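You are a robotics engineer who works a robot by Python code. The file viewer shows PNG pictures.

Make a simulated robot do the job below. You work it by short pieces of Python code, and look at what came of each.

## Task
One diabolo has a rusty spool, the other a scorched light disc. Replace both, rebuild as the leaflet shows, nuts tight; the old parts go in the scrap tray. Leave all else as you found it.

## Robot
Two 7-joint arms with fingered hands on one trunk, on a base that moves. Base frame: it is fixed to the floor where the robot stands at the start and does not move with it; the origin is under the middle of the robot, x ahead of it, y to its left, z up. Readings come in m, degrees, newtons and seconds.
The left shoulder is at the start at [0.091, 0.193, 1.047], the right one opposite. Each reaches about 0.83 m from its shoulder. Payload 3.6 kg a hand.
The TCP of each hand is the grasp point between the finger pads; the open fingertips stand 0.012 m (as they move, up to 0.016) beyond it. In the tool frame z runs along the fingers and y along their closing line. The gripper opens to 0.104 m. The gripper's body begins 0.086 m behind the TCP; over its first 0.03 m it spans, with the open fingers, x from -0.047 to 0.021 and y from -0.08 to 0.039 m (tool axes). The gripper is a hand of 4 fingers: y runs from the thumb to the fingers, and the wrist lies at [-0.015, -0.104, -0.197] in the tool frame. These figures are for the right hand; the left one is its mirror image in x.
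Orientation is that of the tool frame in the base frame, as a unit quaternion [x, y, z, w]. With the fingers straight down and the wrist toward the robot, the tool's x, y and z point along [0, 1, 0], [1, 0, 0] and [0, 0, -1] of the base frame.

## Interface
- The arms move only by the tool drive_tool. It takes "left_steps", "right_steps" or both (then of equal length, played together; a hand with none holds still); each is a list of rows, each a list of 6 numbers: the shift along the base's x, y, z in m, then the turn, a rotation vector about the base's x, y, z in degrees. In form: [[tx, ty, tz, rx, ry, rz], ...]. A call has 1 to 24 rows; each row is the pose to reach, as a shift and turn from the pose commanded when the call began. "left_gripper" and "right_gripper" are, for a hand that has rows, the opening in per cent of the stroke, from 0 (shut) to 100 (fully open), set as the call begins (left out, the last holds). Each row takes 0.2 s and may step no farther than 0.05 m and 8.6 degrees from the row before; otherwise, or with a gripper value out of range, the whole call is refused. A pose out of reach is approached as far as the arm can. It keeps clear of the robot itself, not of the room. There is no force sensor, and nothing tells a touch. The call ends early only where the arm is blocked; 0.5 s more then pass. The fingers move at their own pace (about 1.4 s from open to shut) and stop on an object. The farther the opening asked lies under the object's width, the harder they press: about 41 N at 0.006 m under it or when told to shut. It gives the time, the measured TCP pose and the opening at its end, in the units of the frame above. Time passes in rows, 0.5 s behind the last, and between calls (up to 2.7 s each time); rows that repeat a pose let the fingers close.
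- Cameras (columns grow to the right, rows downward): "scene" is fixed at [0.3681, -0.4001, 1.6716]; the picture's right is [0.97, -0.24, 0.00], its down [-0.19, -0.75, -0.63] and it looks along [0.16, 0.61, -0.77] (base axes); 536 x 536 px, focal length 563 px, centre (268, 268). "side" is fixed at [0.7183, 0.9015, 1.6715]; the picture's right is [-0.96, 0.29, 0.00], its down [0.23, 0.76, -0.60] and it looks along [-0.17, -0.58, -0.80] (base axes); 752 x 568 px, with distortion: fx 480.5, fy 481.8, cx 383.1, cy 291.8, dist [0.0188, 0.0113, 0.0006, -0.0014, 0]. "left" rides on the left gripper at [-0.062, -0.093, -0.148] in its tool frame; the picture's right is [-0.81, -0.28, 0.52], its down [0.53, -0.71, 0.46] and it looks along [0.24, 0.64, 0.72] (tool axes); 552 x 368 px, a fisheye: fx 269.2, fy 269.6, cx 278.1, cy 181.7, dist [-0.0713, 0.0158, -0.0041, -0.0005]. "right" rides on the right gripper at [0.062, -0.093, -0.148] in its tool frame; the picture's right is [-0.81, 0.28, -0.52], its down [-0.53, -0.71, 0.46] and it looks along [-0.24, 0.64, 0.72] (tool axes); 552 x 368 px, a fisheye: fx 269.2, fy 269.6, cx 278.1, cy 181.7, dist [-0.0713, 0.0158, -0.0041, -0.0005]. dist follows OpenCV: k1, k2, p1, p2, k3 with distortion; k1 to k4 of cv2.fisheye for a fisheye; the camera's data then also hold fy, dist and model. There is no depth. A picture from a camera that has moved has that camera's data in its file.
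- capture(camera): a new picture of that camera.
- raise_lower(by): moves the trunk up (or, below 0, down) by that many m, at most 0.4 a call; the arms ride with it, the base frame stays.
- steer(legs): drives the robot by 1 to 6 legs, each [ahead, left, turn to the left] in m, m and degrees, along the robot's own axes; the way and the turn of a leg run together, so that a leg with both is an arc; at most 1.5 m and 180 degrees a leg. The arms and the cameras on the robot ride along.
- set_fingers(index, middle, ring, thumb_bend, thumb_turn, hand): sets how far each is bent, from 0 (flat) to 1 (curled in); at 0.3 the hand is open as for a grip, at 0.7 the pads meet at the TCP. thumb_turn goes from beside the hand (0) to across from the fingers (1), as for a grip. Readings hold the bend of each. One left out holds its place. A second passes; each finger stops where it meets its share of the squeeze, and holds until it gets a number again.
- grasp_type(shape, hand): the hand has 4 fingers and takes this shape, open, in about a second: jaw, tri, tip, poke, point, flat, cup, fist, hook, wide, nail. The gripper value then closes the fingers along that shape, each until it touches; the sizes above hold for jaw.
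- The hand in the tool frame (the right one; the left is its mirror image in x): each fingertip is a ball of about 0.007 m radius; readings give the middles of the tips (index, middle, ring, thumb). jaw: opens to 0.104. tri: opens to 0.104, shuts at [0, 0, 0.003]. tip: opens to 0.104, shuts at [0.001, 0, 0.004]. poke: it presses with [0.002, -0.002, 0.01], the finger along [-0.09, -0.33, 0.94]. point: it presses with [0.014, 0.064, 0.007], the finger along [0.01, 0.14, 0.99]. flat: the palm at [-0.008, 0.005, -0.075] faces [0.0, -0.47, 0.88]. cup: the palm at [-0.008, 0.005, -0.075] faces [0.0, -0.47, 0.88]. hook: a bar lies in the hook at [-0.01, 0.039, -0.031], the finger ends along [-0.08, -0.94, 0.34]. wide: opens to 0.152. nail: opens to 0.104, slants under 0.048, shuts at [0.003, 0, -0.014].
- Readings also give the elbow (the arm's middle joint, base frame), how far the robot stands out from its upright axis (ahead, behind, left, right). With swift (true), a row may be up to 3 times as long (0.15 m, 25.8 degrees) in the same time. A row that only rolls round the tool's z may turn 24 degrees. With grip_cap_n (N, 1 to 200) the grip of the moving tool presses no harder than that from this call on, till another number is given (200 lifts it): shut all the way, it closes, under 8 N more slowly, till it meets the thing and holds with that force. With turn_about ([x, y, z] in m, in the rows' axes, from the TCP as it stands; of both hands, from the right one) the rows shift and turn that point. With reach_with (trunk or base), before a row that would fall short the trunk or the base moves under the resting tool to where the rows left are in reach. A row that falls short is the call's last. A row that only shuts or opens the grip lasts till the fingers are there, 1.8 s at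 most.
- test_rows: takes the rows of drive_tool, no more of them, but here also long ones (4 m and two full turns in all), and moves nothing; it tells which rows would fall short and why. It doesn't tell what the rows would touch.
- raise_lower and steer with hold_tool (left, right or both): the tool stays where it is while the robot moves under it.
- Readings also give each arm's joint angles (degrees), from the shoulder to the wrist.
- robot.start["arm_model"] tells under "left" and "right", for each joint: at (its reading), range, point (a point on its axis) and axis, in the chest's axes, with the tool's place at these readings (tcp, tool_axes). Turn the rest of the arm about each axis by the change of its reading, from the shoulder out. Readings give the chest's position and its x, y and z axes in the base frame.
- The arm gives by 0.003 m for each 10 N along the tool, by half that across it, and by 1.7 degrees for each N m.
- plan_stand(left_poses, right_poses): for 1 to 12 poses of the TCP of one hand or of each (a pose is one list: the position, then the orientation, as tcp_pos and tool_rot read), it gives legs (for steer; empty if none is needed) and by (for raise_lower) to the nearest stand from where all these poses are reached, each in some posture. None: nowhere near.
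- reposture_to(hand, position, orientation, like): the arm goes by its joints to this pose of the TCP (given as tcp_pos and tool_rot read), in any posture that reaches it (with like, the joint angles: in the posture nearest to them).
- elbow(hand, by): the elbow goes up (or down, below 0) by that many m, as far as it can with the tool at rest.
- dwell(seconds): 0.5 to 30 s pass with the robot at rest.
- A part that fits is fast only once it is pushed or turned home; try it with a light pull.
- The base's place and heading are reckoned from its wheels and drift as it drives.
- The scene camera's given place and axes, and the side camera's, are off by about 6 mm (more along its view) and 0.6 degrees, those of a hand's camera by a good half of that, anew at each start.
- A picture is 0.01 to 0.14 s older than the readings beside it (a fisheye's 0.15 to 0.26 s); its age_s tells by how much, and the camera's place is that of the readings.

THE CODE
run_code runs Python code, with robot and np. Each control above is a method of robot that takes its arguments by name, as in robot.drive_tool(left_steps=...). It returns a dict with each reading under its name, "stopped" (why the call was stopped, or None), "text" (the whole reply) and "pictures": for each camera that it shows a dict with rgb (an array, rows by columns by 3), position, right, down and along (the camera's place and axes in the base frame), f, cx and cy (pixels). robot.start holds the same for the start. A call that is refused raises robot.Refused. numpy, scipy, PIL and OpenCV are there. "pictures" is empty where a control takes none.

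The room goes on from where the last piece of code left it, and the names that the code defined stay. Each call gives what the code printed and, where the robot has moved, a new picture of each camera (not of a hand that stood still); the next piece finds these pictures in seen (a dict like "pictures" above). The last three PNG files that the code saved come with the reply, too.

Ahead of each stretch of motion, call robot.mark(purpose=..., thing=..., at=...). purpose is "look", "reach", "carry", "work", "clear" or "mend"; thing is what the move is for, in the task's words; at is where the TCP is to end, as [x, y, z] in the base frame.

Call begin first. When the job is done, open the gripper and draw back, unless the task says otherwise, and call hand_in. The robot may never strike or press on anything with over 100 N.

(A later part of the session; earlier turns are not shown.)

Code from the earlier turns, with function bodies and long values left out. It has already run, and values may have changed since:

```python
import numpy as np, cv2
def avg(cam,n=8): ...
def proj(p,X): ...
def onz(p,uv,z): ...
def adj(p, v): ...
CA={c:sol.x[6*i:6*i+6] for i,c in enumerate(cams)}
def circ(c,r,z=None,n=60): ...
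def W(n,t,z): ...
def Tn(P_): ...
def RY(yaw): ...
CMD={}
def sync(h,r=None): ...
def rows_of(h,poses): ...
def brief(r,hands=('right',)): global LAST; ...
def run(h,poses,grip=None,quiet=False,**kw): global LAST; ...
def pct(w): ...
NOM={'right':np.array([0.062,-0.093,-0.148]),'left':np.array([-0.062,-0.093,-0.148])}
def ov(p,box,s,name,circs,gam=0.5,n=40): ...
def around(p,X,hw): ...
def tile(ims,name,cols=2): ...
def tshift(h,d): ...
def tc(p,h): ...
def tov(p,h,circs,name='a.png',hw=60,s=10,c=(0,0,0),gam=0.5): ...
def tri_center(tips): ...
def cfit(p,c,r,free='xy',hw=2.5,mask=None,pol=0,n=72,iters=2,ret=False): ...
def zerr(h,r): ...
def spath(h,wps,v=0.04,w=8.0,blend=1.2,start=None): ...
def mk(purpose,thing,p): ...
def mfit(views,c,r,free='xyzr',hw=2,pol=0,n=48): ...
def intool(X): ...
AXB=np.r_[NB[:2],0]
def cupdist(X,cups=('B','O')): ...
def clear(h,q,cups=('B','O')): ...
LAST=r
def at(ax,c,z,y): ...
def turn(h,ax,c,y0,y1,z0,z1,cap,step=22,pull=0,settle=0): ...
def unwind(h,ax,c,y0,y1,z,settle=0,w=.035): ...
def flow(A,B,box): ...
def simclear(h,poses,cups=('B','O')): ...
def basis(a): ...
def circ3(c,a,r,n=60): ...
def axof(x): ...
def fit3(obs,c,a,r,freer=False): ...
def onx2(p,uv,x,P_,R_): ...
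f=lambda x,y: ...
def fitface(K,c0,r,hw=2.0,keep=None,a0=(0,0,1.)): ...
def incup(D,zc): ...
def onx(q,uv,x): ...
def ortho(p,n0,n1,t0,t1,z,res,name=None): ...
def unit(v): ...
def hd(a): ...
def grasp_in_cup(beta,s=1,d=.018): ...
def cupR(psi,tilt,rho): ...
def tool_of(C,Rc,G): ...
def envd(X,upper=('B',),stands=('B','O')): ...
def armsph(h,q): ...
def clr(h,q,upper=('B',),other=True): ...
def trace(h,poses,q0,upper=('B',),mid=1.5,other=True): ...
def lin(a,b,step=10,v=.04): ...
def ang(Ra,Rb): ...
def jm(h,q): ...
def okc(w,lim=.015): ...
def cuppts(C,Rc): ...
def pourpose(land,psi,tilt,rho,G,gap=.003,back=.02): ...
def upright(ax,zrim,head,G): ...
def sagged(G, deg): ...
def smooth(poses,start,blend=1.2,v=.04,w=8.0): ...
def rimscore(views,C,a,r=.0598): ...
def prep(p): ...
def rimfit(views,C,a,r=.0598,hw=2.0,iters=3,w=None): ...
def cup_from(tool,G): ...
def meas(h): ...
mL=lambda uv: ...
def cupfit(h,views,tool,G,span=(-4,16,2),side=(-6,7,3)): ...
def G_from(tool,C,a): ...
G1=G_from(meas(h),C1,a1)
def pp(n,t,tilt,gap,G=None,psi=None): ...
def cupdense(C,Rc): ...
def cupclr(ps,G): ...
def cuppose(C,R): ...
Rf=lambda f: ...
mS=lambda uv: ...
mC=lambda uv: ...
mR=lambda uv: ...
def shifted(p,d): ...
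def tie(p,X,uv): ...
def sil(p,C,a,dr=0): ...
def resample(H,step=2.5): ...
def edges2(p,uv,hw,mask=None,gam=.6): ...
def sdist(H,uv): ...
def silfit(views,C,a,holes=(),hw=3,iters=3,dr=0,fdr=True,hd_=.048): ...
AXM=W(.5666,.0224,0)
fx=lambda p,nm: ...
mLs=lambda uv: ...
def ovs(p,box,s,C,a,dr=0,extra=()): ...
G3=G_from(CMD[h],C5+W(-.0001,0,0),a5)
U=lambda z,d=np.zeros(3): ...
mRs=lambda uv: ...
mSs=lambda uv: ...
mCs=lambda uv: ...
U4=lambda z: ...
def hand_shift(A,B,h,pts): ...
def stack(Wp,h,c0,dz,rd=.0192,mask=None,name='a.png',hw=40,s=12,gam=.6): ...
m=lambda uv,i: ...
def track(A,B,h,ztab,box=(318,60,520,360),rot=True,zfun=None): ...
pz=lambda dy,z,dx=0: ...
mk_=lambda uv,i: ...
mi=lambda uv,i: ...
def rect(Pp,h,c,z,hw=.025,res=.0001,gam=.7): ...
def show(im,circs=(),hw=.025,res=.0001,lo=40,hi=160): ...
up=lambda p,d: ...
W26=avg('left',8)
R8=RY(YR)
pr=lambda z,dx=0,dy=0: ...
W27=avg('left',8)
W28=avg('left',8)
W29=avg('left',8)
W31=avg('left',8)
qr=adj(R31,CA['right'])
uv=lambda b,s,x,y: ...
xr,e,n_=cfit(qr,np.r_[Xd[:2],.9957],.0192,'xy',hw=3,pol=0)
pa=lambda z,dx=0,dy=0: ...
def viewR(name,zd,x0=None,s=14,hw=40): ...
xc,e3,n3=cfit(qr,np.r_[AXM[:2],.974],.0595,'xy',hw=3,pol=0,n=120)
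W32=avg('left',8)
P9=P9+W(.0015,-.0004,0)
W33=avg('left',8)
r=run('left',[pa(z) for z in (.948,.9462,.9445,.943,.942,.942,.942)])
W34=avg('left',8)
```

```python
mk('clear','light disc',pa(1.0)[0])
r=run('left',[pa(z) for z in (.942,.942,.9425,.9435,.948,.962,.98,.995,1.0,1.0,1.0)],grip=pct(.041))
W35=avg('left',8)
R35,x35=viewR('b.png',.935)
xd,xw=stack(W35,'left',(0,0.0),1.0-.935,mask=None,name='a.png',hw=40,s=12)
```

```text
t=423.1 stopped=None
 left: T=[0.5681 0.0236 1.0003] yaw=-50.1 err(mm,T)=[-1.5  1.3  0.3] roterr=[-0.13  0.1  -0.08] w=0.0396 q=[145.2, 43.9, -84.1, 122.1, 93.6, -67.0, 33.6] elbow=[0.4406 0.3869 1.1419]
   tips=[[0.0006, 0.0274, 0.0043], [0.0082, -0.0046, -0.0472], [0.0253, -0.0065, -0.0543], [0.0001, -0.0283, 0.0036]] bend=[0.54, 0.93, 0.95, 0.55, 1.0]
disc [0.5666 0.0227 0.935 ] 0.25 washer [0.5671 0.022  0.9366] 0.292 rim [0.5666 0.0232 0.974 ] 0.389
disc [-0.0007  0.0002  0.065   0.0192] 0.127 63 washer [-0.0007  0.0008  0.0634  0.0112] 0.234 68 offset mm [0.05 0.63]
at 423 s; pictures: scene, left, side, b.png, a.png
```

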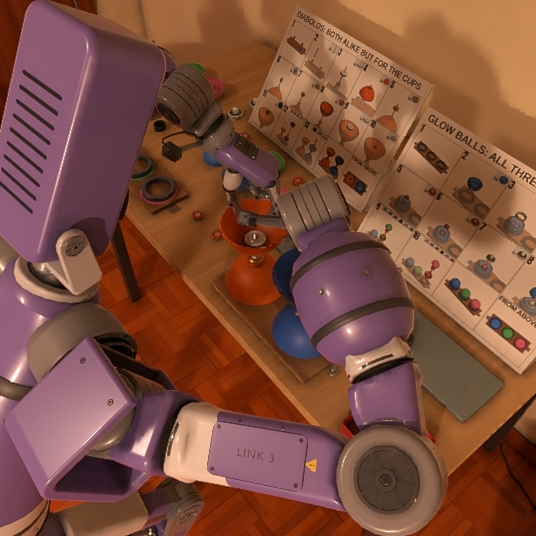

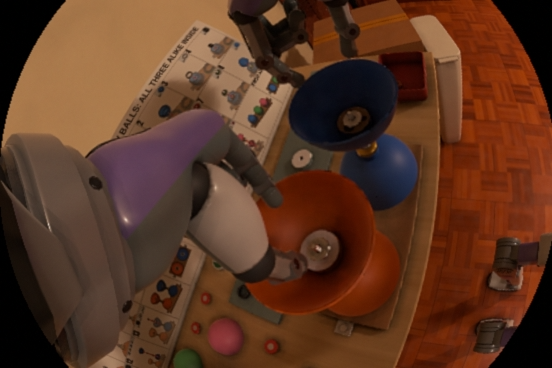

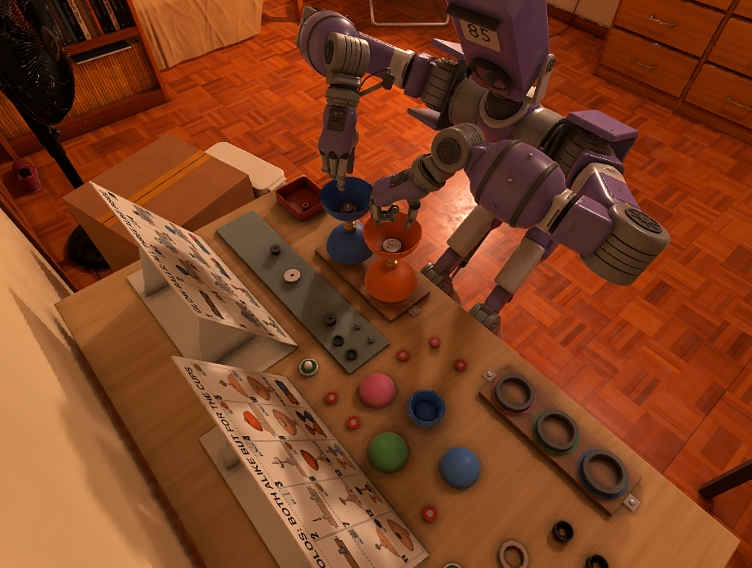

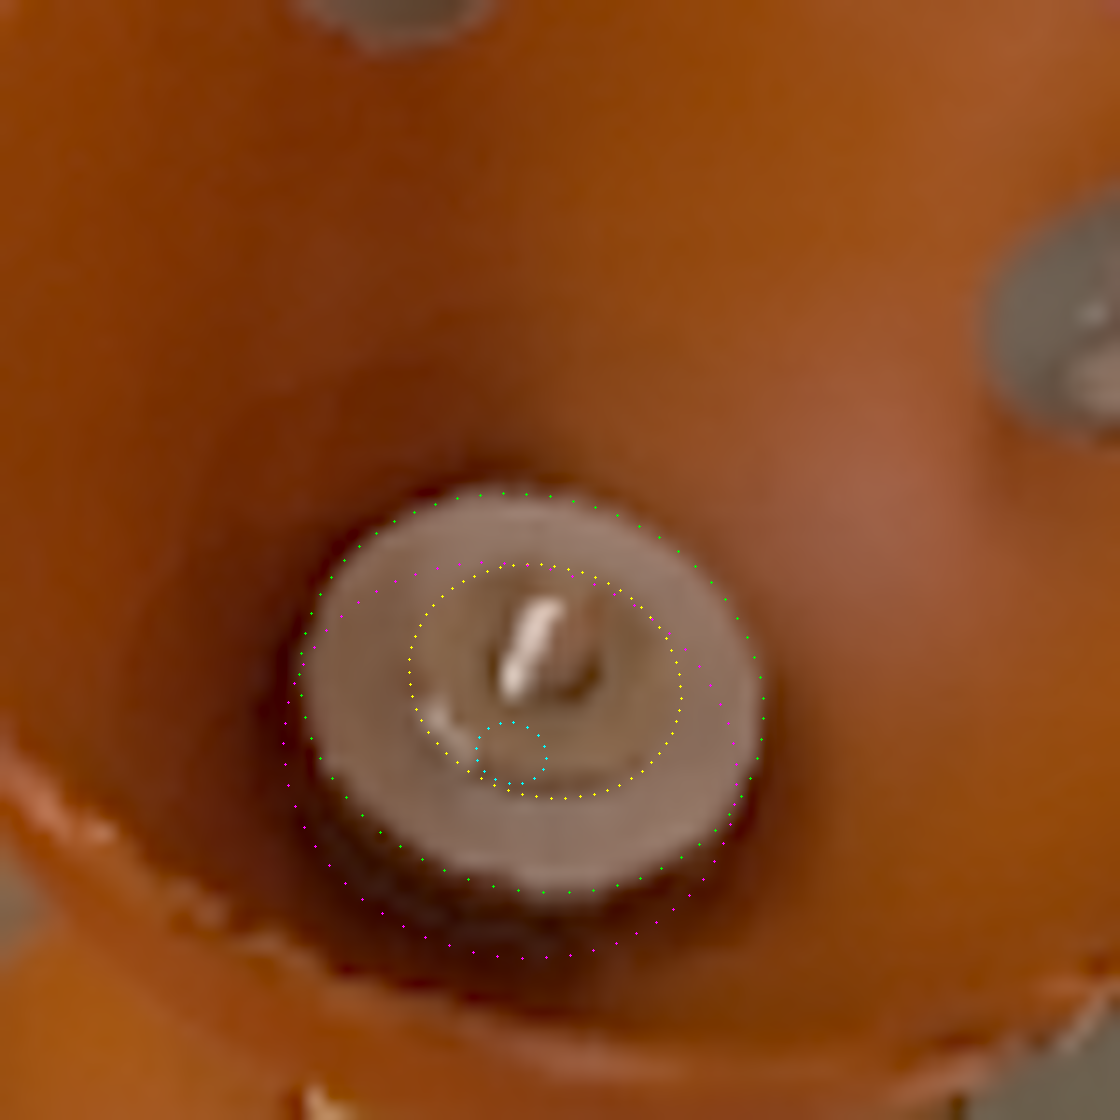

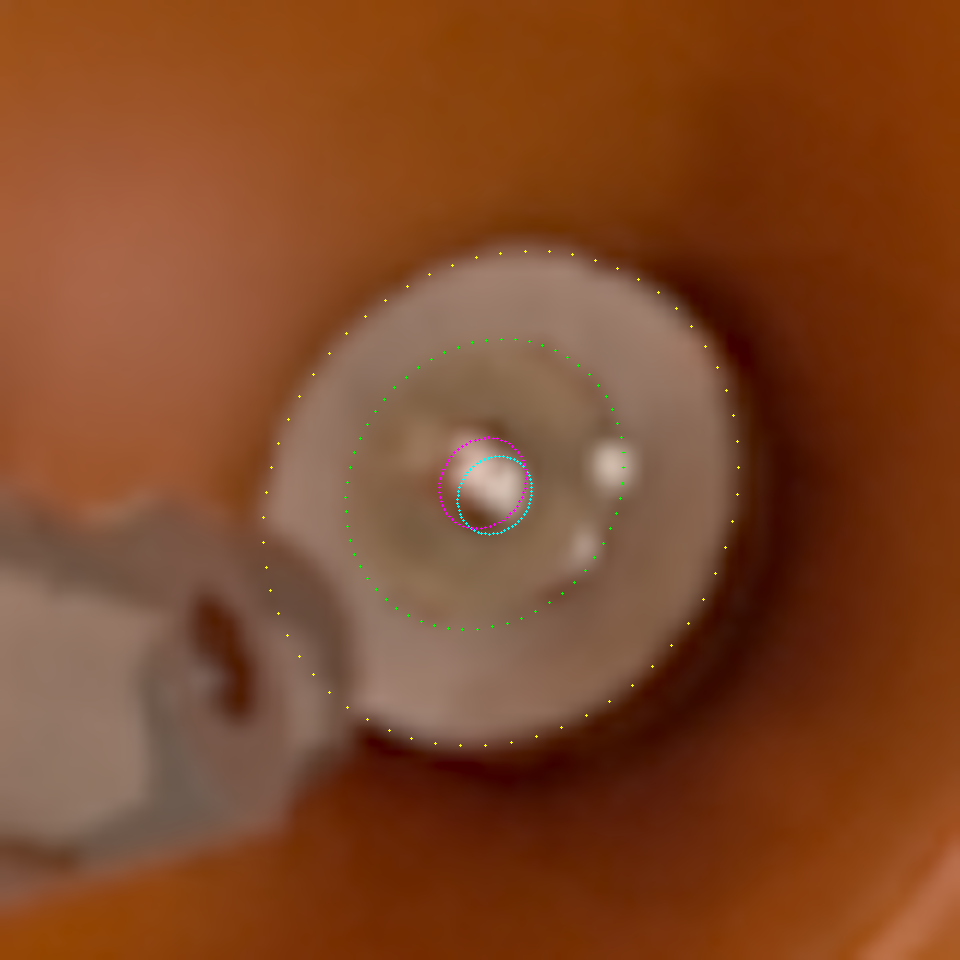

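```python
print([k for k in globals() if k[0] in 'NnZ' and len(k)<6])
ims=[]
for Wp in (W26,W27,W28,W29):
    p=adj(Wp,CA['left']); X=W(.7235,-.005,.803)
    x,e,n_=cfit(p,X,.012,'xyr',hw=4); print(Tn(x[:3]),x[3],e)
    ims.append(ov(p,around(p,X,25),11,None,[circ(x[:3],x[3]),circ(np.r_[x[:2],.787],.008,n=30)],gam=.4))
tile(ims,'a.png')
```

```text
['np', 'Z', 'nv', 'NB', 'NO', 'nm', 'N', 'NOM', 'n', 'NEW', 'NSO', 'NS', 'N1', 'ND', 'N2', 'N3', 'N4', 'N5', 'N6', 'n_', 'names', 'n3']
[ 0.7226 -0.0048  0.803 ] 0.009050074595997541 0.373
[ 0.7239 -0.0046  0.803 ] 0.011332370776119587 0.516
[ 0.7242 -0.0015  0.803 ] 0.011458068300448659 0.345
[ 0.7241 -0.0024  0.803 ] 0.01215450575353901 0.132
at 423 s; pictures: a.png
```

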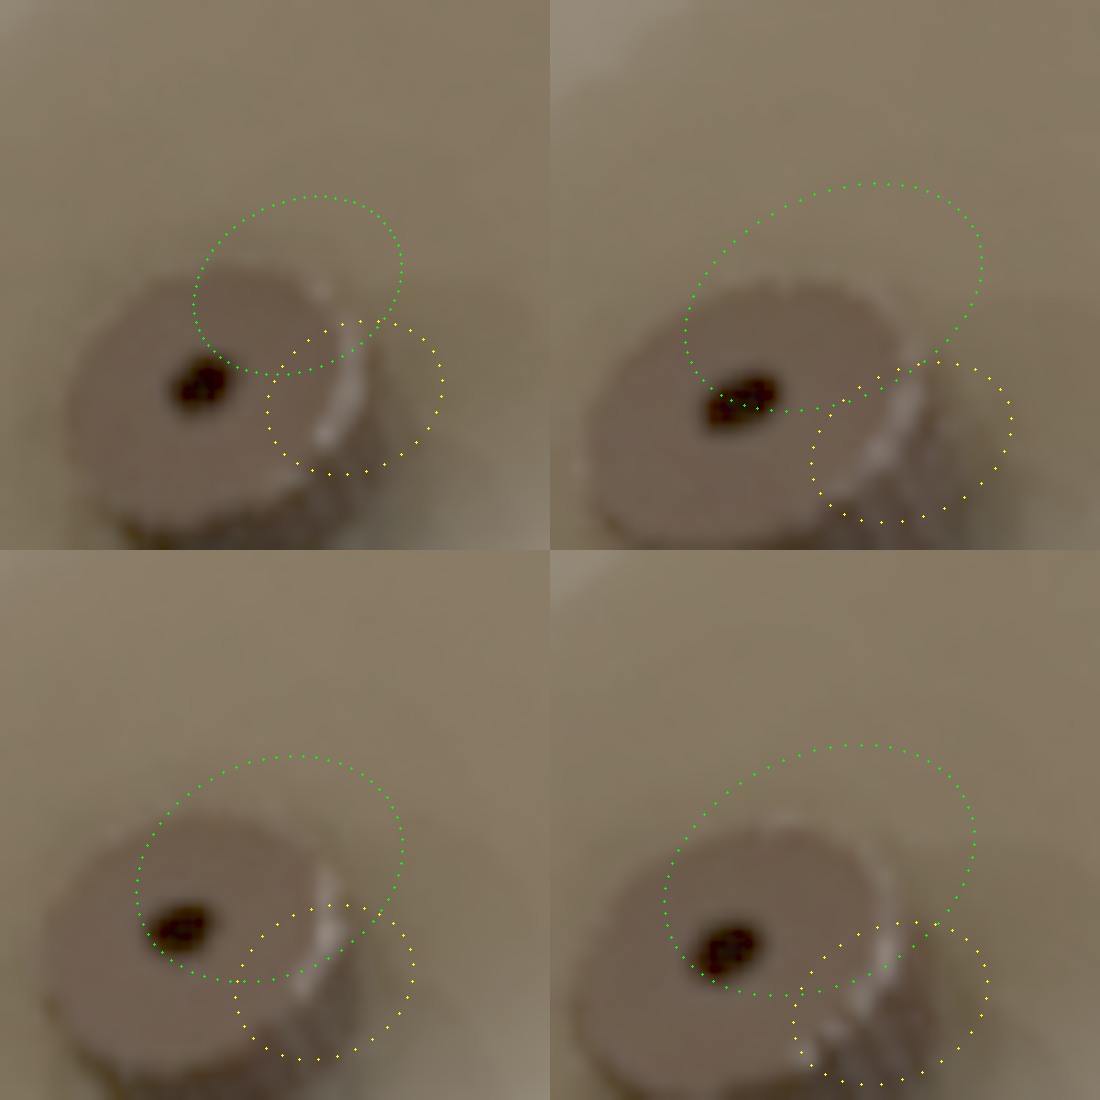

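```python
ims=[];obs=[]
for Wp in (W26,W27,W28,W29):
    p=adj(Wp,CA['left']); X=W(.730,.006,.803)
    x,e,n_=cfit(p,X,.0125,'xyr',hw=4); print(Tn(x[:3]),x[3],e); obs.append((p,proj(p,x[:3])[0]))
    ims.append(ov(p,around(p,X,25),11,None,[circ(x[:3],x[3]),circ(np.r_[x[:2],.787],.008,n=30)],gam=.4))
tile(ims,'a.png')
print(Tn(NOM) if np.size(NOM)==3 else NOM)
p=adj(R35,CA['right']); x,e,n_=cfit(p,W(.730,.006,.803),.0125,'xyr',hw=4); print(Tn(x[:3]),x[3],e)
ov(p,around(p,W(.73,.006,.8),25),14,'b.png',[circ(x[:3],x[3]),circ(np.r_[x[:2],.787],.008,n=30)],gam=.4);
```

```text
[0.7285 0.0059 0.803 ] 0.012755801613001121 0.188
[0.7281 0.006  0.803 ] 0.012903214063359052 0.147
[0.7307 0.0056 0.803 ] 0.012688588749938601 0.234
[0.7292 0.006  0.803 ] 0.012827703571662406 0.266
{'right': array([ 0.062, -0.093, -0.148]), 'left': array([-0.062, -0.093, -0.148])}
[0.7284 0.005  0.803 ] 0.012914857140237523 0.23
at 423 s; pictures: a.png, b.png
```

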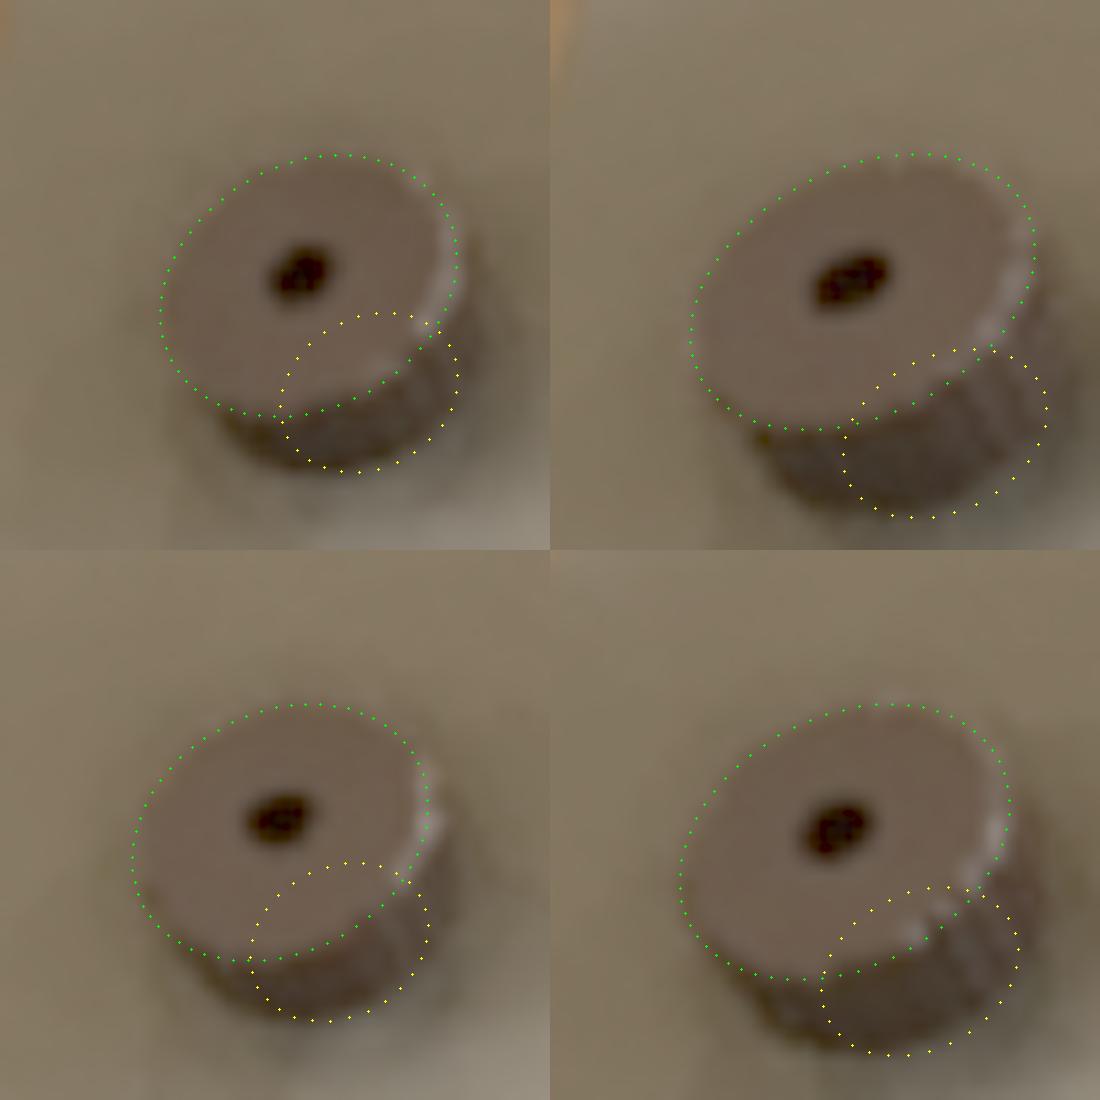

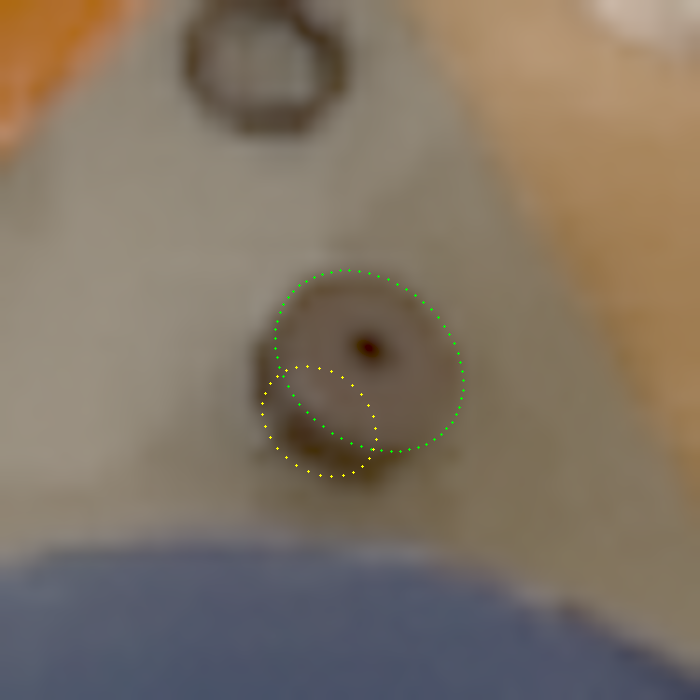

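```python
NO_=W(.7293,.0057,0)
for y in (-85,-70,-60,-50,-40,-30):
    wps=[(W(.66,.03,1.01),(y-50)/2),(NO_+[0,0,.93],y),(NO_+[0,0,.802],y)]
    ps=spath('left',wps)
    print(y,trace('left',ps[3:],LAST['left_joint angles'],upper=('B','O'))[1:4])
```

```text
-85 (np.float64(0.0), 36, {'table': 0.017, 'B': 0.099, 'O': 0.031, 'leaf': 0.053, 'tray': 0.285, 'balls': 0.108, 'arm': 0.109})
-70 (np.float64(0.0), 34, {'table': 0.017, 'B': 0.102, 'O': 0.003, 'leaf': 0.048, 'tray': 0.292, 'balls': 0.112, 'arm': 0.111})
-60 (np.float64(0.0), 33, {'table': 0.017, 'B': 0.102, 'O': -0.012, 'leaf': 0.045, 'tray': 0.295, 'balls': 0.116, 'arm': 0.112})
-50 (np.float64(0.0), 32, {'table': 0.017, 'B': 0.083, 'O': -0.019, 'leaf': 0.043, 'tray': 0.298, 'balls': 0.122, 'arm': 0.106})
-40 (np.float64(0.0), 30, {'table': 0.017, 'B': 0.064, 'O': -0.02, 'leaf': 0.042, 'tray': 0.302, 'balls': 0.126, 'arm': 0.088})
-30 (np.float64(0.0), 29, {'table': 0.017, 'B': 0.045, 'O': -0.019, 'leaf': 0.042, 'tray': 0.294, 'balls': 0.13, 'arm': 0.069})
at 423 s; pictures: none, as the robot has not moved
```

```python
mk('reach','nut',NO_+[0,0,.8015])
r=robot.grasp_type(shape='tri',hand='left')
wps=[(W(.66,.02,1.005),-70),(NO_+W(0,0,.94),-85),(NO_+[0,0,.835],-85,.035)]
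ps=spath('left',wps,blend=1.6); ps+=[ps[-1]]*2
print(trace('left',ps,LAST['left_joint angles'],upper=('B','O'))[1:4])
r=run('left',ps,grip=pct(.04))
W36=avg('left',8)
q=tc(W36,'left'); x,e,n_=cfit(q,np.r_[0,0,.835-.803],.0128,'xy',hw=4); print(x,e,n_)
tov(W36,'left',[circ(x[:3],x[3])],hw=40,s=12,c=x[:3],gam=.45);
```

```text
(np.float64(0.0), 25, {'table': 0.05, 'B': 0.066, 'O': 0.029, 'leaf': 0.063, 'tray': 0.291, 'balls': 0.123, 'arm': 0.077})
t=427.0 stopped=None
 left: T=[0.7285 0.0059 0.831 ] yaw=-84.9 err(mm,T)=[-0.8  0.2 -4. ] roterr=[-0.09  0.13  0.06] w=0.0397 q=[116.8, 23.8, -81.6, 68.3, 107.2, -64.7, -46.1] elbow=[0.5088 0.293  1.0234]
   tips=[[-0.0089, 0.0276, 0.0044], [0.0091, 0.0278, 0.0041], [0.0253, -0.0065, -0.0543], [0.0007, -0.0278, 0.0026]] bend=[0.54, 0.55, 0.95, 0.55, 1.0]
[ 0.0003 -0.0004  0.032   0.0128] 0.249 38
at 427 s; pictures: scene, left, side, a.png
```

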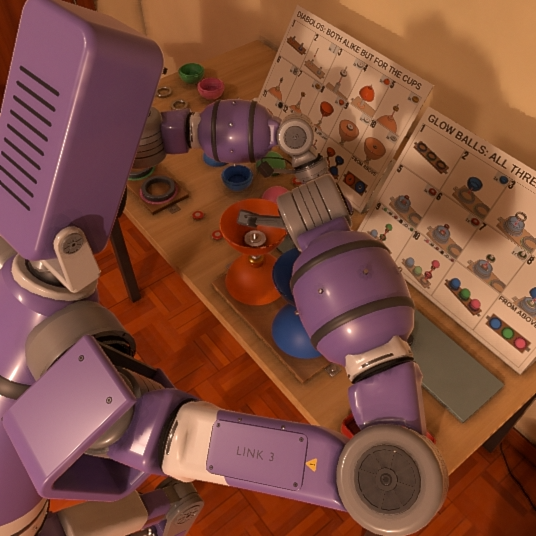

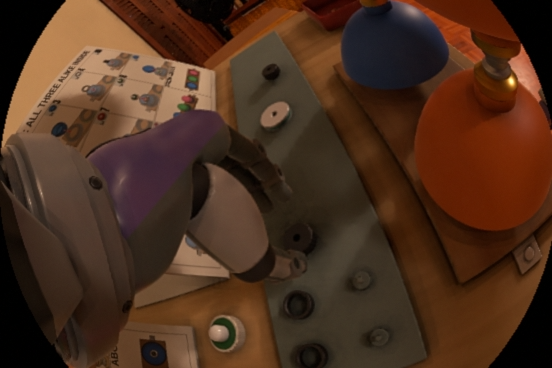

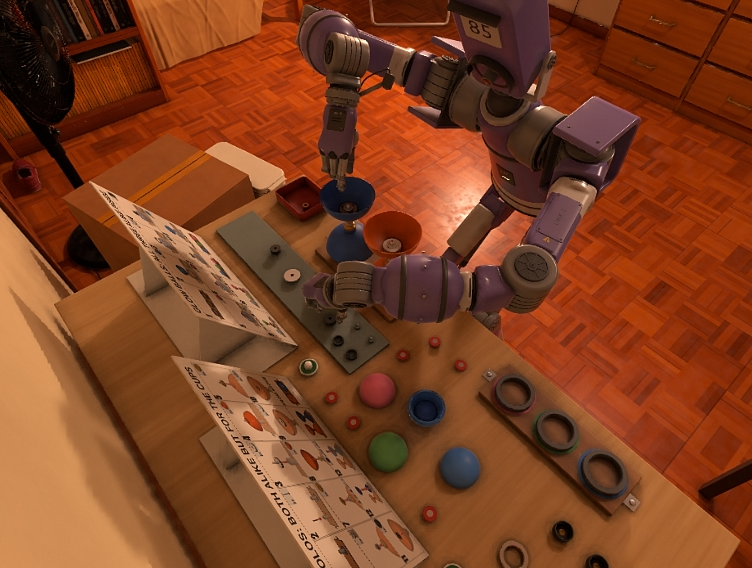

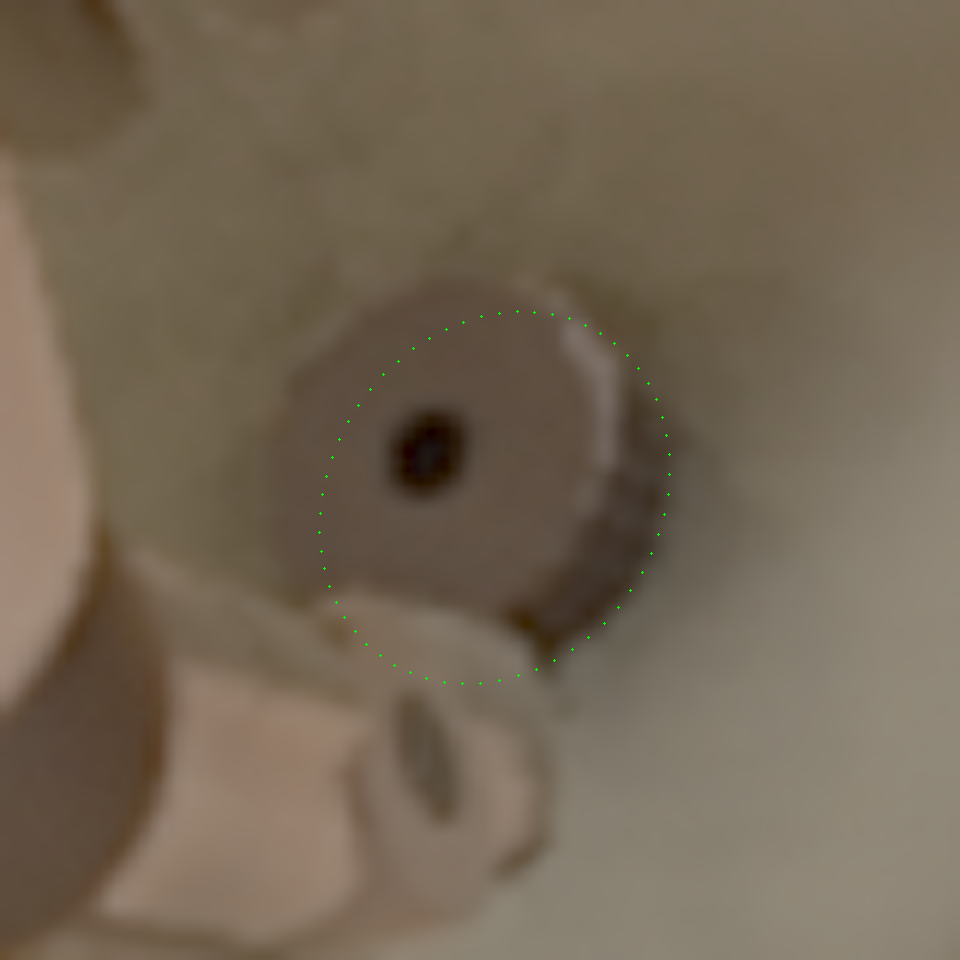

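```python
def hole(Wp,h,c,hw=6):
    q=tc(Wp,h); u,v=proj(q,c)[0]; g=Wp['f32'].mean(2)
    for it in range(3):
        u0,v0=int(round(u)),int(round(v)); pt=g[v0-hw:v0+hw+1,u0-hw:u0+hw+1]; th=(np.median(pt)+pt.min())/2+ (np.median(pt)-pt.min())*.2
        w_=np.clip(th-pt,0,None); yy,xx=np.mgrid[-hw:hw+1,-hw:hw+1]; u=u0+(w_*xx).sum()/w_.sum(); v=v0+(w_*yy).sum()/w_.sum(); hw=max(hw-1,4)
    return np.array([u,v])
uvh=hole(W36,'left',np.r_[.003,.003,.032]); print(uvh)
for z in (.028,.030,.032): print(z,onz(tc(W36,'left'),uvh,z))
print(zerr('left',LAST), W36['position'], LAST['chest position'])
```

```text
[296.1778 237.2528]
0.028 [0.0019 0.0026 0.028 ]
0.03 [0.0026 0.0037 0.03  ]
0.032 [0.0033 0.0048 0.032 ]
(np.float64(-4.0), np.float64(-3.9)) [0.5589 0.359  0.9778] [0.1757, 0.0837, 1.0709]
at 427 s; pictures: none, as the robot has not moved
```

```python
PN=tshift('left',(.0015,.002,0)); PN[2]=0; RN=RY(-85)
pn=lambda z,dx=0,dy=0:(PN+[0,0,z]+RN@np.array([dx,dy,0]),RN)
r=run('left',[pn(z) for z in (.829,.818,.809,.804,.803,.803,.803)])
print(zerr('left',r))
W37=avg('left',8)
uvh=hole(W37,'left',np.r_[0,0,-.001])
for z in (-.003,-.0015,0): print(z,onz(tc(W37,'left'),uvh,z))
tov(W37,'left',[circ(np.r_[onz(tc(W37,'left'),uvh,-.0015)],.0128)],hw=40,s=12,c=(0,0,0),gam=.45);
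```

```text
t=428.5 stopped=None
 left: T=[0.731  0.0049 0.8034] yaw=-84.9 err(mm,T)=[-0.   1.   0.4] roterr=[-0.09  0.13  0.06] w=0.0397 q=[115.4, 22.9, -83.7, 66.4, 107.8, -62.0, -48.5] elbow=[0.5082 0.2881 1.0082]
   tips=[[-0.0089, 0.0276, 0.0044], [0.0091, 0.0278, 0.0041], [0.0253, -0.0065, -0.0543], [0.0007, -0.0278, 0.0026]] bend=[0.54, 0.55, 0.95, 0.55, 1.0]
(np.float64(0.4), np.float64(0.5))
-0.003 [-0.0019 -0.001  -0.003 ]
-0.0015 [-0.0013 -0.     -0.0015]
0 [-0.0007  0.0009  0.    ]
at 429 s; pictures: scene, left, side, a.png
```

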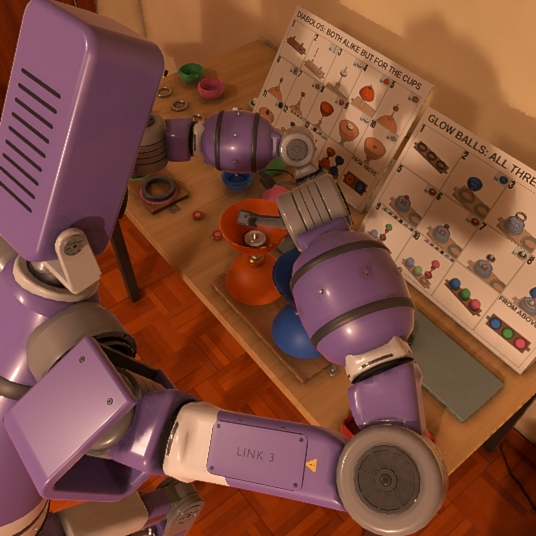

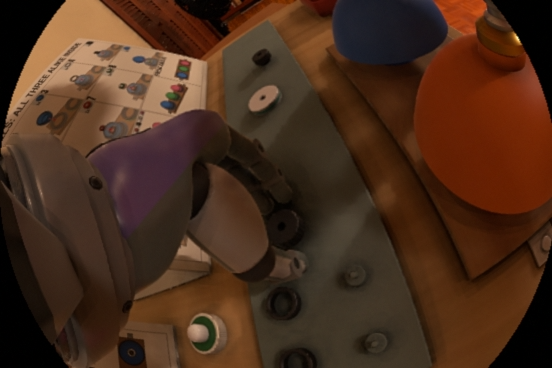

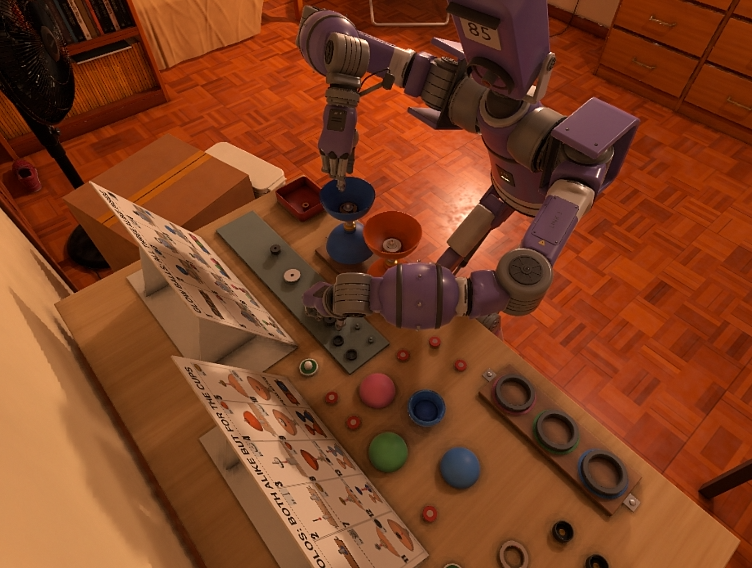

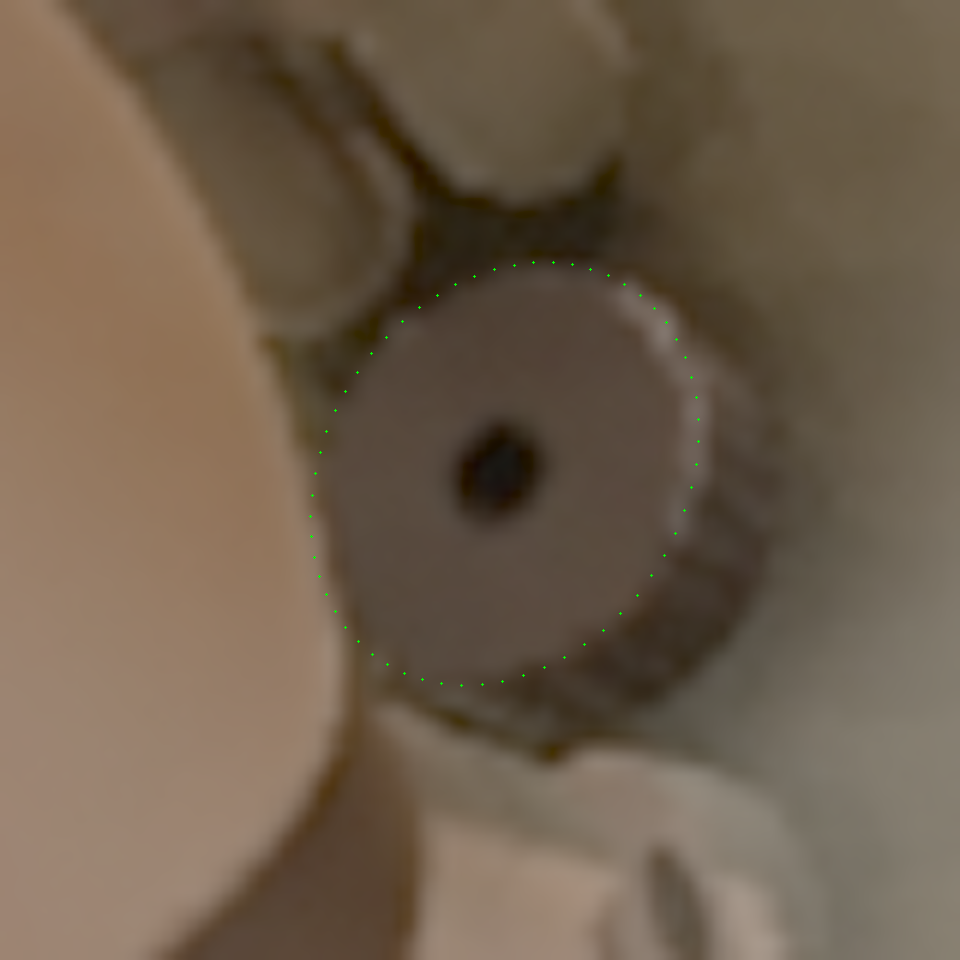

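```python
PN=PN+RN@np.array([-.0008,0,0])
run('left',[pn(.8015)]*2,quiet=True)
r=run('left',[pn(.8015)],grip=0,grip_cap_n=12)
print(tri_center(r['left_fingertips']))
print(G1,G3)
```

```text
t=430.4 stopped=None
 left: T=[0.7295 0.0051 0.8004] yaw=-84.9 err(mm,T)=[-0.6  1.3 -1.1] roterr=[-0.09  0.13  0.06] w=0.0203 q=[115.1, 23.0, -83.8, 66.7, 107.6, -61.9, -48.4] elbow=[0.5075 0.2893 1.0073]
   tips=[[-0.0094, 0.0142, 0.0031], [0.009, 0.0154, 0.0028], [0.0254, -0.007, -0.0563], [-0.0006, -0.0194, 0.0036]] bend=[0.64, 0.64, 0.95, 0.61, 1.0]
(array([ 0.0008, -0.0011]), np.float64(0.018384343660738614))
(array([ 0.0516, -0.0003, -0.0157]), array([[ 0.035 , -0.8666, -0.4978],
       [-0.9915, -0.0928,  0.0917],
       [-0.1257,  0.4903, -0.8624]])) (array([ 0.0521, -0.0001, -0.0124]), array([[ 0.0731, -0.8579, -0.5085],
       [-0.9932, -0.1092,  0.0414],
       [-0.0911,  0.502 , -0.86  ]]))
at 430 s; pictures: scene, left, side
```

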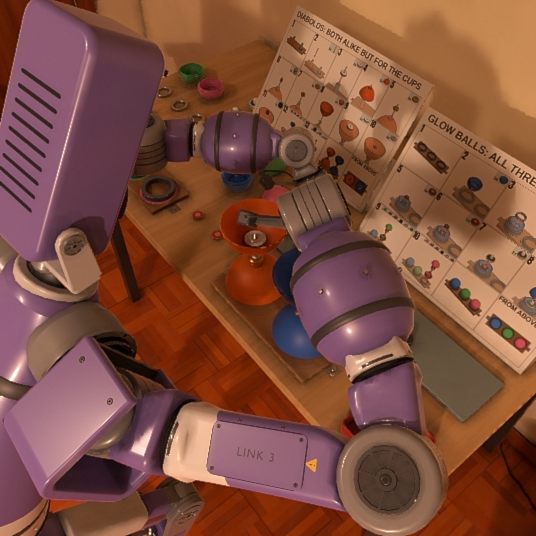

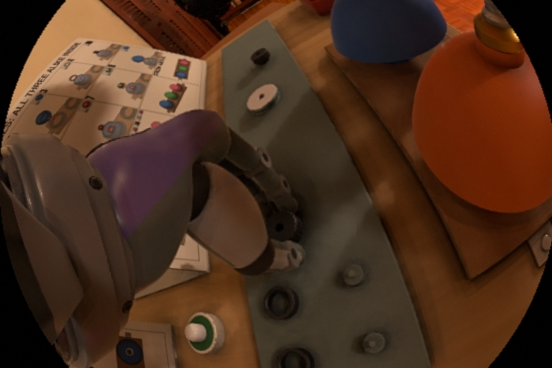

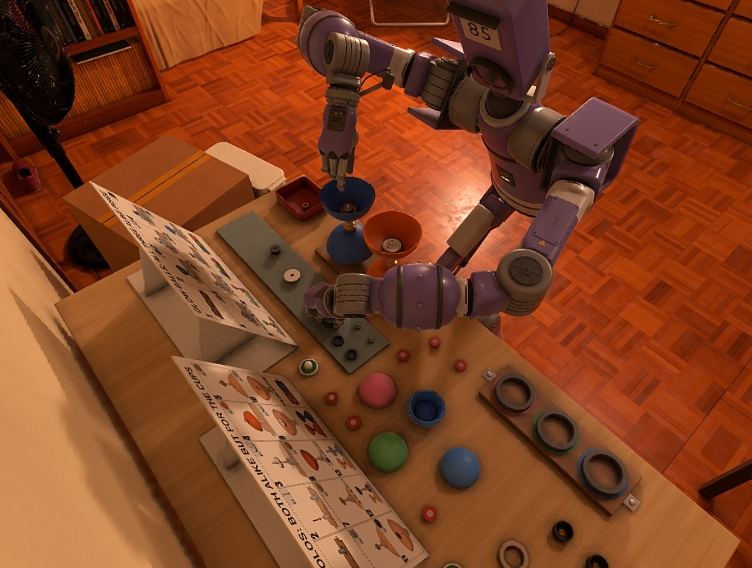

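```python
G0=grasp_in_cup(0)
qL=LAST['left_joint angles']; qR=LAST['right_joint angles']
cN=np.array([0.,0.])
wps=[(PN+[0,0,.93],-85),(W(.67,.012,1.01),-60),(at(AXM,cN,1.005,0)[0],30),(at(AXM,cN,.985,70)[0],70)]
psL=spath('left',wps,blend=1.6,w=8)
sweep=[at(AXM,cN,.955,y) for y in np.arange(70,-126,-10)]
_,e,mg,wst,qsL=trace('left',psL+sweep,qL,upper=('B','O'),other=False); print(len(psL),e,mg,wst)
print(trace('left',psL[:-6],qL,upper=('B','O'),other=False)[3])
SL=[armsph('left',q)[:2] for q in qsL[len(psL)-8:]]
def armdist(qr_):
    Y,r2,_,_=armsph('right',qr_); return min(float((np.linalg.norm(X[:,None]-Y[None],axis=2)-r[:,None]-r2[None]).min()) for X,r in SL)
print('now',armdist(np.array(qR)))
for head in (-90,-105,-120):
    g=upright(AXB,.974,head,G0)
    for back,out in ((.08,0),(.12,0),(.12,.04),(.12,.08)):
        pre=(g[0]-back*g[1][:,2]+out*hd(head),g[1])
        ps=smooth([pre],CMD['right'])
        q,e,mg,wst,_=trace('right',ps,qR,upper=('B','O'),other=False)
        print(head,back,out,Tn(pre[0]),len(ps),e,mg,wst['B'],np.round(q),round(armdist(q),3))
```

```text
25 0.0 2 {'table': 0.029, 'B': 0.034, 'O': -0.017, 'leaf': 0.056, 'tray': 0.286, 'balls': 0.115}
{'table': 0.029, 'B': 0.078, 'O': 0.031, 'leaf': 0.056, 'tray': 0.286, 'balls': 0.115}
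now -0.01689420863789226
-90 0.08 0 [ 0.5669 -0.2074  1.0323] 9 0.0 17 0.049 [117.  71. -59.  99. 143. -80. -56.] 0.064
-90 0.12 0 [ 0.5669 -0.2236  1.0688] 9 0.0 18 0.051 [121.  69. -57.  94. 144. -86. -53.] 0.08
-90 0.12 0.04 [ 0.5669 -0.2636  1.0688] 9 0.0 18 0.051 [122.  71. -58.  88. 145. -92. -57.] 0.12
-90 0.12 0.08 [ 0.5669 -0.3036  1.0688] 9 0.0 17 0.051 [123.  72. -59.  81. 146. -98. -61.] 0.158
-105 0.08 0 [ 0.5445 -0.2044  1.0323] 7 0.0 17 0.049 [122.  83. -65. 115. 140. -64. -45.] 0.065
-105 0.12 0 [ 0.5403 -0.2201  1.0688] 7 0.0 17 0.052 [125.  82. -62. 110. 142. -70. -42.] 0.076
-105 0.12 0.04 [ 0.53   -0.2588  1.0688] 7 0.0 17 0.052 [127.  87. -63. 107. 145. -76. -47.] 0.111
-105 0.12 0.08 [ 0.5196 -0.2974  1.0688] 7 0.0 17 0.052 [128.  90. -65. 102. 147. -81. -52.] 0.148
-120 0.08 0 [ 0.5237 -0.1958  1.0323] 6 0.0 12 0.05 [128.  92. -69. 129. 129. -52. -25.] 0.062
-120 0.12 0 [ 0.5156 -0.2099  1.0688] 6 0.0 14 0.053 [132.  92. -64. 125. 133. -59. -23.] 0.065
-120 0.12 0.04 [ 0.4956 -0.2445  1.0688] 6 0.0 14 0.053 [134.  98. -66. 124. 138. -63. -30.] 0.099
-120 0.12 0.08 [ 0.4756 -0.2791  1.0688] 6 0.0 13 0.053 [136. 104. -68. 121. 142. -69. -36.] 0.135
at 430 s; pictures: none, as the robot has not moved
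```

```python
Mx=np.diag([1,-1,1.]); 
def mirG(G): return (Mx@G[0], Mx@G[1]@np.diag([-1,1,1.]))
GR=mirG(G1); print(GR, G0)
res=[]
land=W(.725,-.355,.787)
for head in (-90,-105,-120):
    g=upright(AXB,.974,head,G0); pre=(g[0]-.1*g[1][:,2],g[1])
    q0,e0,m0,w0,_=trace('right',smooth([pre,g],CMD['right']),qR,upper=(),other=False)
    lift=(g[0]+[0,0,.06],g[1])
    for psi in (60,75,90,105,120,135):
        for rho in (90,110,130,150,180):
            Rm,_=cupR(psi,20,rho); mid=tool_of(W(.70,-.37,.93),Rm,GR)
            pp=[pourpose(land,psi,t,rho,GR)[0] for t in (60,80,100,112)]
            ps=smooth([lift,mid]+pp,g)
            q,e,mg,wst,_=trace('right',ps,q0,upper=('O',),other=False)
            wst.pop('balls'); wst.pop('O')
            if e<.002 and mg>5 and min(wst.values())>0: res.append((mg,head,psi,rho,len(ps),wst))
for x in sorted(res,key=lambda x:(x[2],x[3],x[1])): print(x)
```

```text
(array([ 0.0516,  0.0003, -0.0157]), array([[-0.035 , -0.8666, -0.4978],
       [-0.9915,  0.0928, -0.0917],
       [ 0.1257,  0.4903, -0.8624]])) (array([ 0.0539,  0.    , -0.0148]), array([[ 0.    , -0.9136, -0.4066],
       [-1.    , -0.    ,  0.    ],
       [-0.    ,  0.4066, -0.9136]]))
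(6, -120, 75, 180, 22, {'table': 0.068, 'B': 0.052, 'leaf': 0.03, 'tray': 0.125})
(6, -105, 75, 180, 22, {'table': 0.068, 'B': 0.051, 'leaf': 0.03, 'tray': 0.125})
(11, -120, 90, 130, 22, {'table': 0.065, 'B': 0.019, 'leaf': 0.108, 'tray': 0.069})
(15, -105, 90, 130, 21, {'table': 0.065, 'B': 0.019, 'leaf': 0.108, 'tray': 0.069})
(14, -90, 90, 130, 21, {'table': 0.065, 'B': 0.019, 'leaf': 0.108, 'tray': 0.069})
(10, -120, 90, 150, 22, {'table': 0.071, 'B': 0.046, 'leaf': 0.091, 'tray': 0.107})
(9, -105, 90, 150, 22, {'table': 0.071, 'B': 0.046, 'leaf': 0.091, 'tray': 0.107})
(8, -90, 90, 150, 22, {'table': 0.071, 'B': 0.046, 'leaf': 0.091, 'tray': 0.107})
(11, -120, 105, 130, 22, {'table': 0.065, 'B': 0.051, 'leaf': 0.107, 'tray': 0.059})
(18, -105, 105, 130, 22, {'table': 0.065, 'B': 0.051, 'leaf': 0.107, 'tray': 0.059})
(18, -90, 105, 130, 22, {'table': 0.065, 'B': 0.051, 'leaf': 0.107, 'tray': 0.059})
(11, -120, 105, 150, 22, {'table': 0.071, 'B': 0.052, 'leaf': 0.09, 'tray': 0.088})
(19, -105, 105, 150, 22, {'table': 0.071, 'B': 0.051, 'leaf': 0.09, 'tray': 0.088})
(18, -90, 105, 150, 22, {'table': 0.071, 'B': 0.051, 'leaf': 0.09, 'tray': 0.088})
(11, -120, 120, 130, 22, {'table': 0.065, 'B': 0.052, 'leaf': 0.093, 'tray': 0.051})
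(17, -105, 120, 130, 22, {'table': 0.065, 'B': 0.051, 'leaf': 0.093, 'tray': 0.051})
(17, -90, 120, 130, 22, {'table': 0.065, 'B': 0.051, 'leaf': 0.093, 'tray': 0.051})
(11, -120, 135, 110, 22, {'table': 0.021, 'B': 0.052, 'leaf': 0.085, 'tray': 0.02})
(24, -105, 135, 110, 22, {'table': 0.021, 'B': 0.051, 'leaf': 0.085, 'tray': 0.02})
(25, -90, 135, 110, 22, {'table': 0.021, 'B': 0.051, 'leaf': 0.085, 'tray': 0.02})
(11, -120, 135, 130, 23, {'table': 0.065, 'B': 0.051, 'leaf': 0.079, 'tray': 0.047})
(9, -105, 135, 130, 22, {'table': 0.065, 'B': 0.051, 'leaf': 0.078, 'tray': 0.047})
(9, -90, 135, 130, 22, {'table': 0.065, 'B': 0.051, 'leaf': 0.078, 'tray': 0.047})
at 430 s; pictures: none, as the robot has not moved
```

```python
def run2(psl,psr,gl=None,gr=None,**kw):
    n=max(len(psl),len(psr)); psl=psl+[psl[-1]]*(n-len(psl)); psr=psr+[psr[-1]]*(n-len(psr))
    for i in range(0,n,24):
        a={'left_steps':rows_of('left',psl[i:i+24]),'right_steps':rows_of('right',psr[i:i+24])}; a.update(kw)
        if i==0 and gl is not None: a['left_gripper']=float(gl)
        if i==0 and gr is not None: a['right_gripper']=float(gr)
        r=robot.drive_tool(**a)
        for h,ps in (('left',psl),('right',psr)): CMD[h]=[ps[i:i+24][-1][0].copy(),ps[i:i+24][-1][1].copy()]
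        if r['stopped']:
            print('STOPPED',r['text'][:600]); brief(r,('left','right')); sync('left',r); sync('right',r); raise RuntimeError('stopped')
    brief(r,('left','right')); return r
gB=upright(AXB,.974,-90,G0); preB=(gB[0]-.10*gB[1][:,2]+.015*hd(-90),gB[1])
psR=smooth([preB],CMD['right'],blend=1.5,w=7)
wps=[(PN+[0,0,.83],-85,.02),(PN+[0,0,.93],-85,.045),(W(.68,.012,1.005),-58),(at(AXM,cN,1.008,0)[0],30),(at(AXM,cN,.99,66)[0],66)]
psL=spath('left',wps,blend=1.4,w=13); psL+=[psL[-1]]*2
print(len(psL),len(psR),trace('left',psL[:-6],qL,upper=('B','O'),other=False)[1:4])
print(robot.test_rows(left_steps=rows_of('left',psL),right_steps=rows_of('right',psR+[psR[-1]]*(len(psL)-len(psR))))['text'])
_,_,_,_,qa=trace('left',psL,qL); _,_,_,_,qb=trace('right',psR+[psR[-1]]*(len(psL)-len(psR)),qR)
d=[]
for a,b in zip(qa,qb):
    X,r_,_,_=armsph('left',a); Y,r2,_,_=armsph('right',b); d.append(round(float((np.linalg.norm(X[:,None]-Y[None],axis=2)-r_[:,None]-r2[None]).min()),3))
print(d)
```

```text
19 10 (np.float64(0.0), 7, {'table': 0.024, 'B': 0.081, 'O': 0.03, 'leaf': 0.054, 'tray': 0.285, 'balls': 0.112})
every row is in reach
left fingertips at the last pose, as now bent (base frame): [[0.515, 0.271, 0.986], [0.497, 0.271, 0.987], [0.481, 0.249, 1.046], [0.506, 0.237, 0.987]]
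right fingertips at the last pose, as now bent (base frame): [[0.6, 0.05, 1.058], [0.629, 0.008, 1.092], [0.646, 0.01, 1.098], [0.622, 0.003, 1.037]]
[0.187, 0.184, 0.177, 0.17, 0.166, 0.166, 0.173, 0.183, 0.186, 0.171, 0.153, 0.137, 0.123, 0.108, 0.095, 0.09, 0.091, 0.091, 0.091]
at 430 s; pictures: scene, side
```

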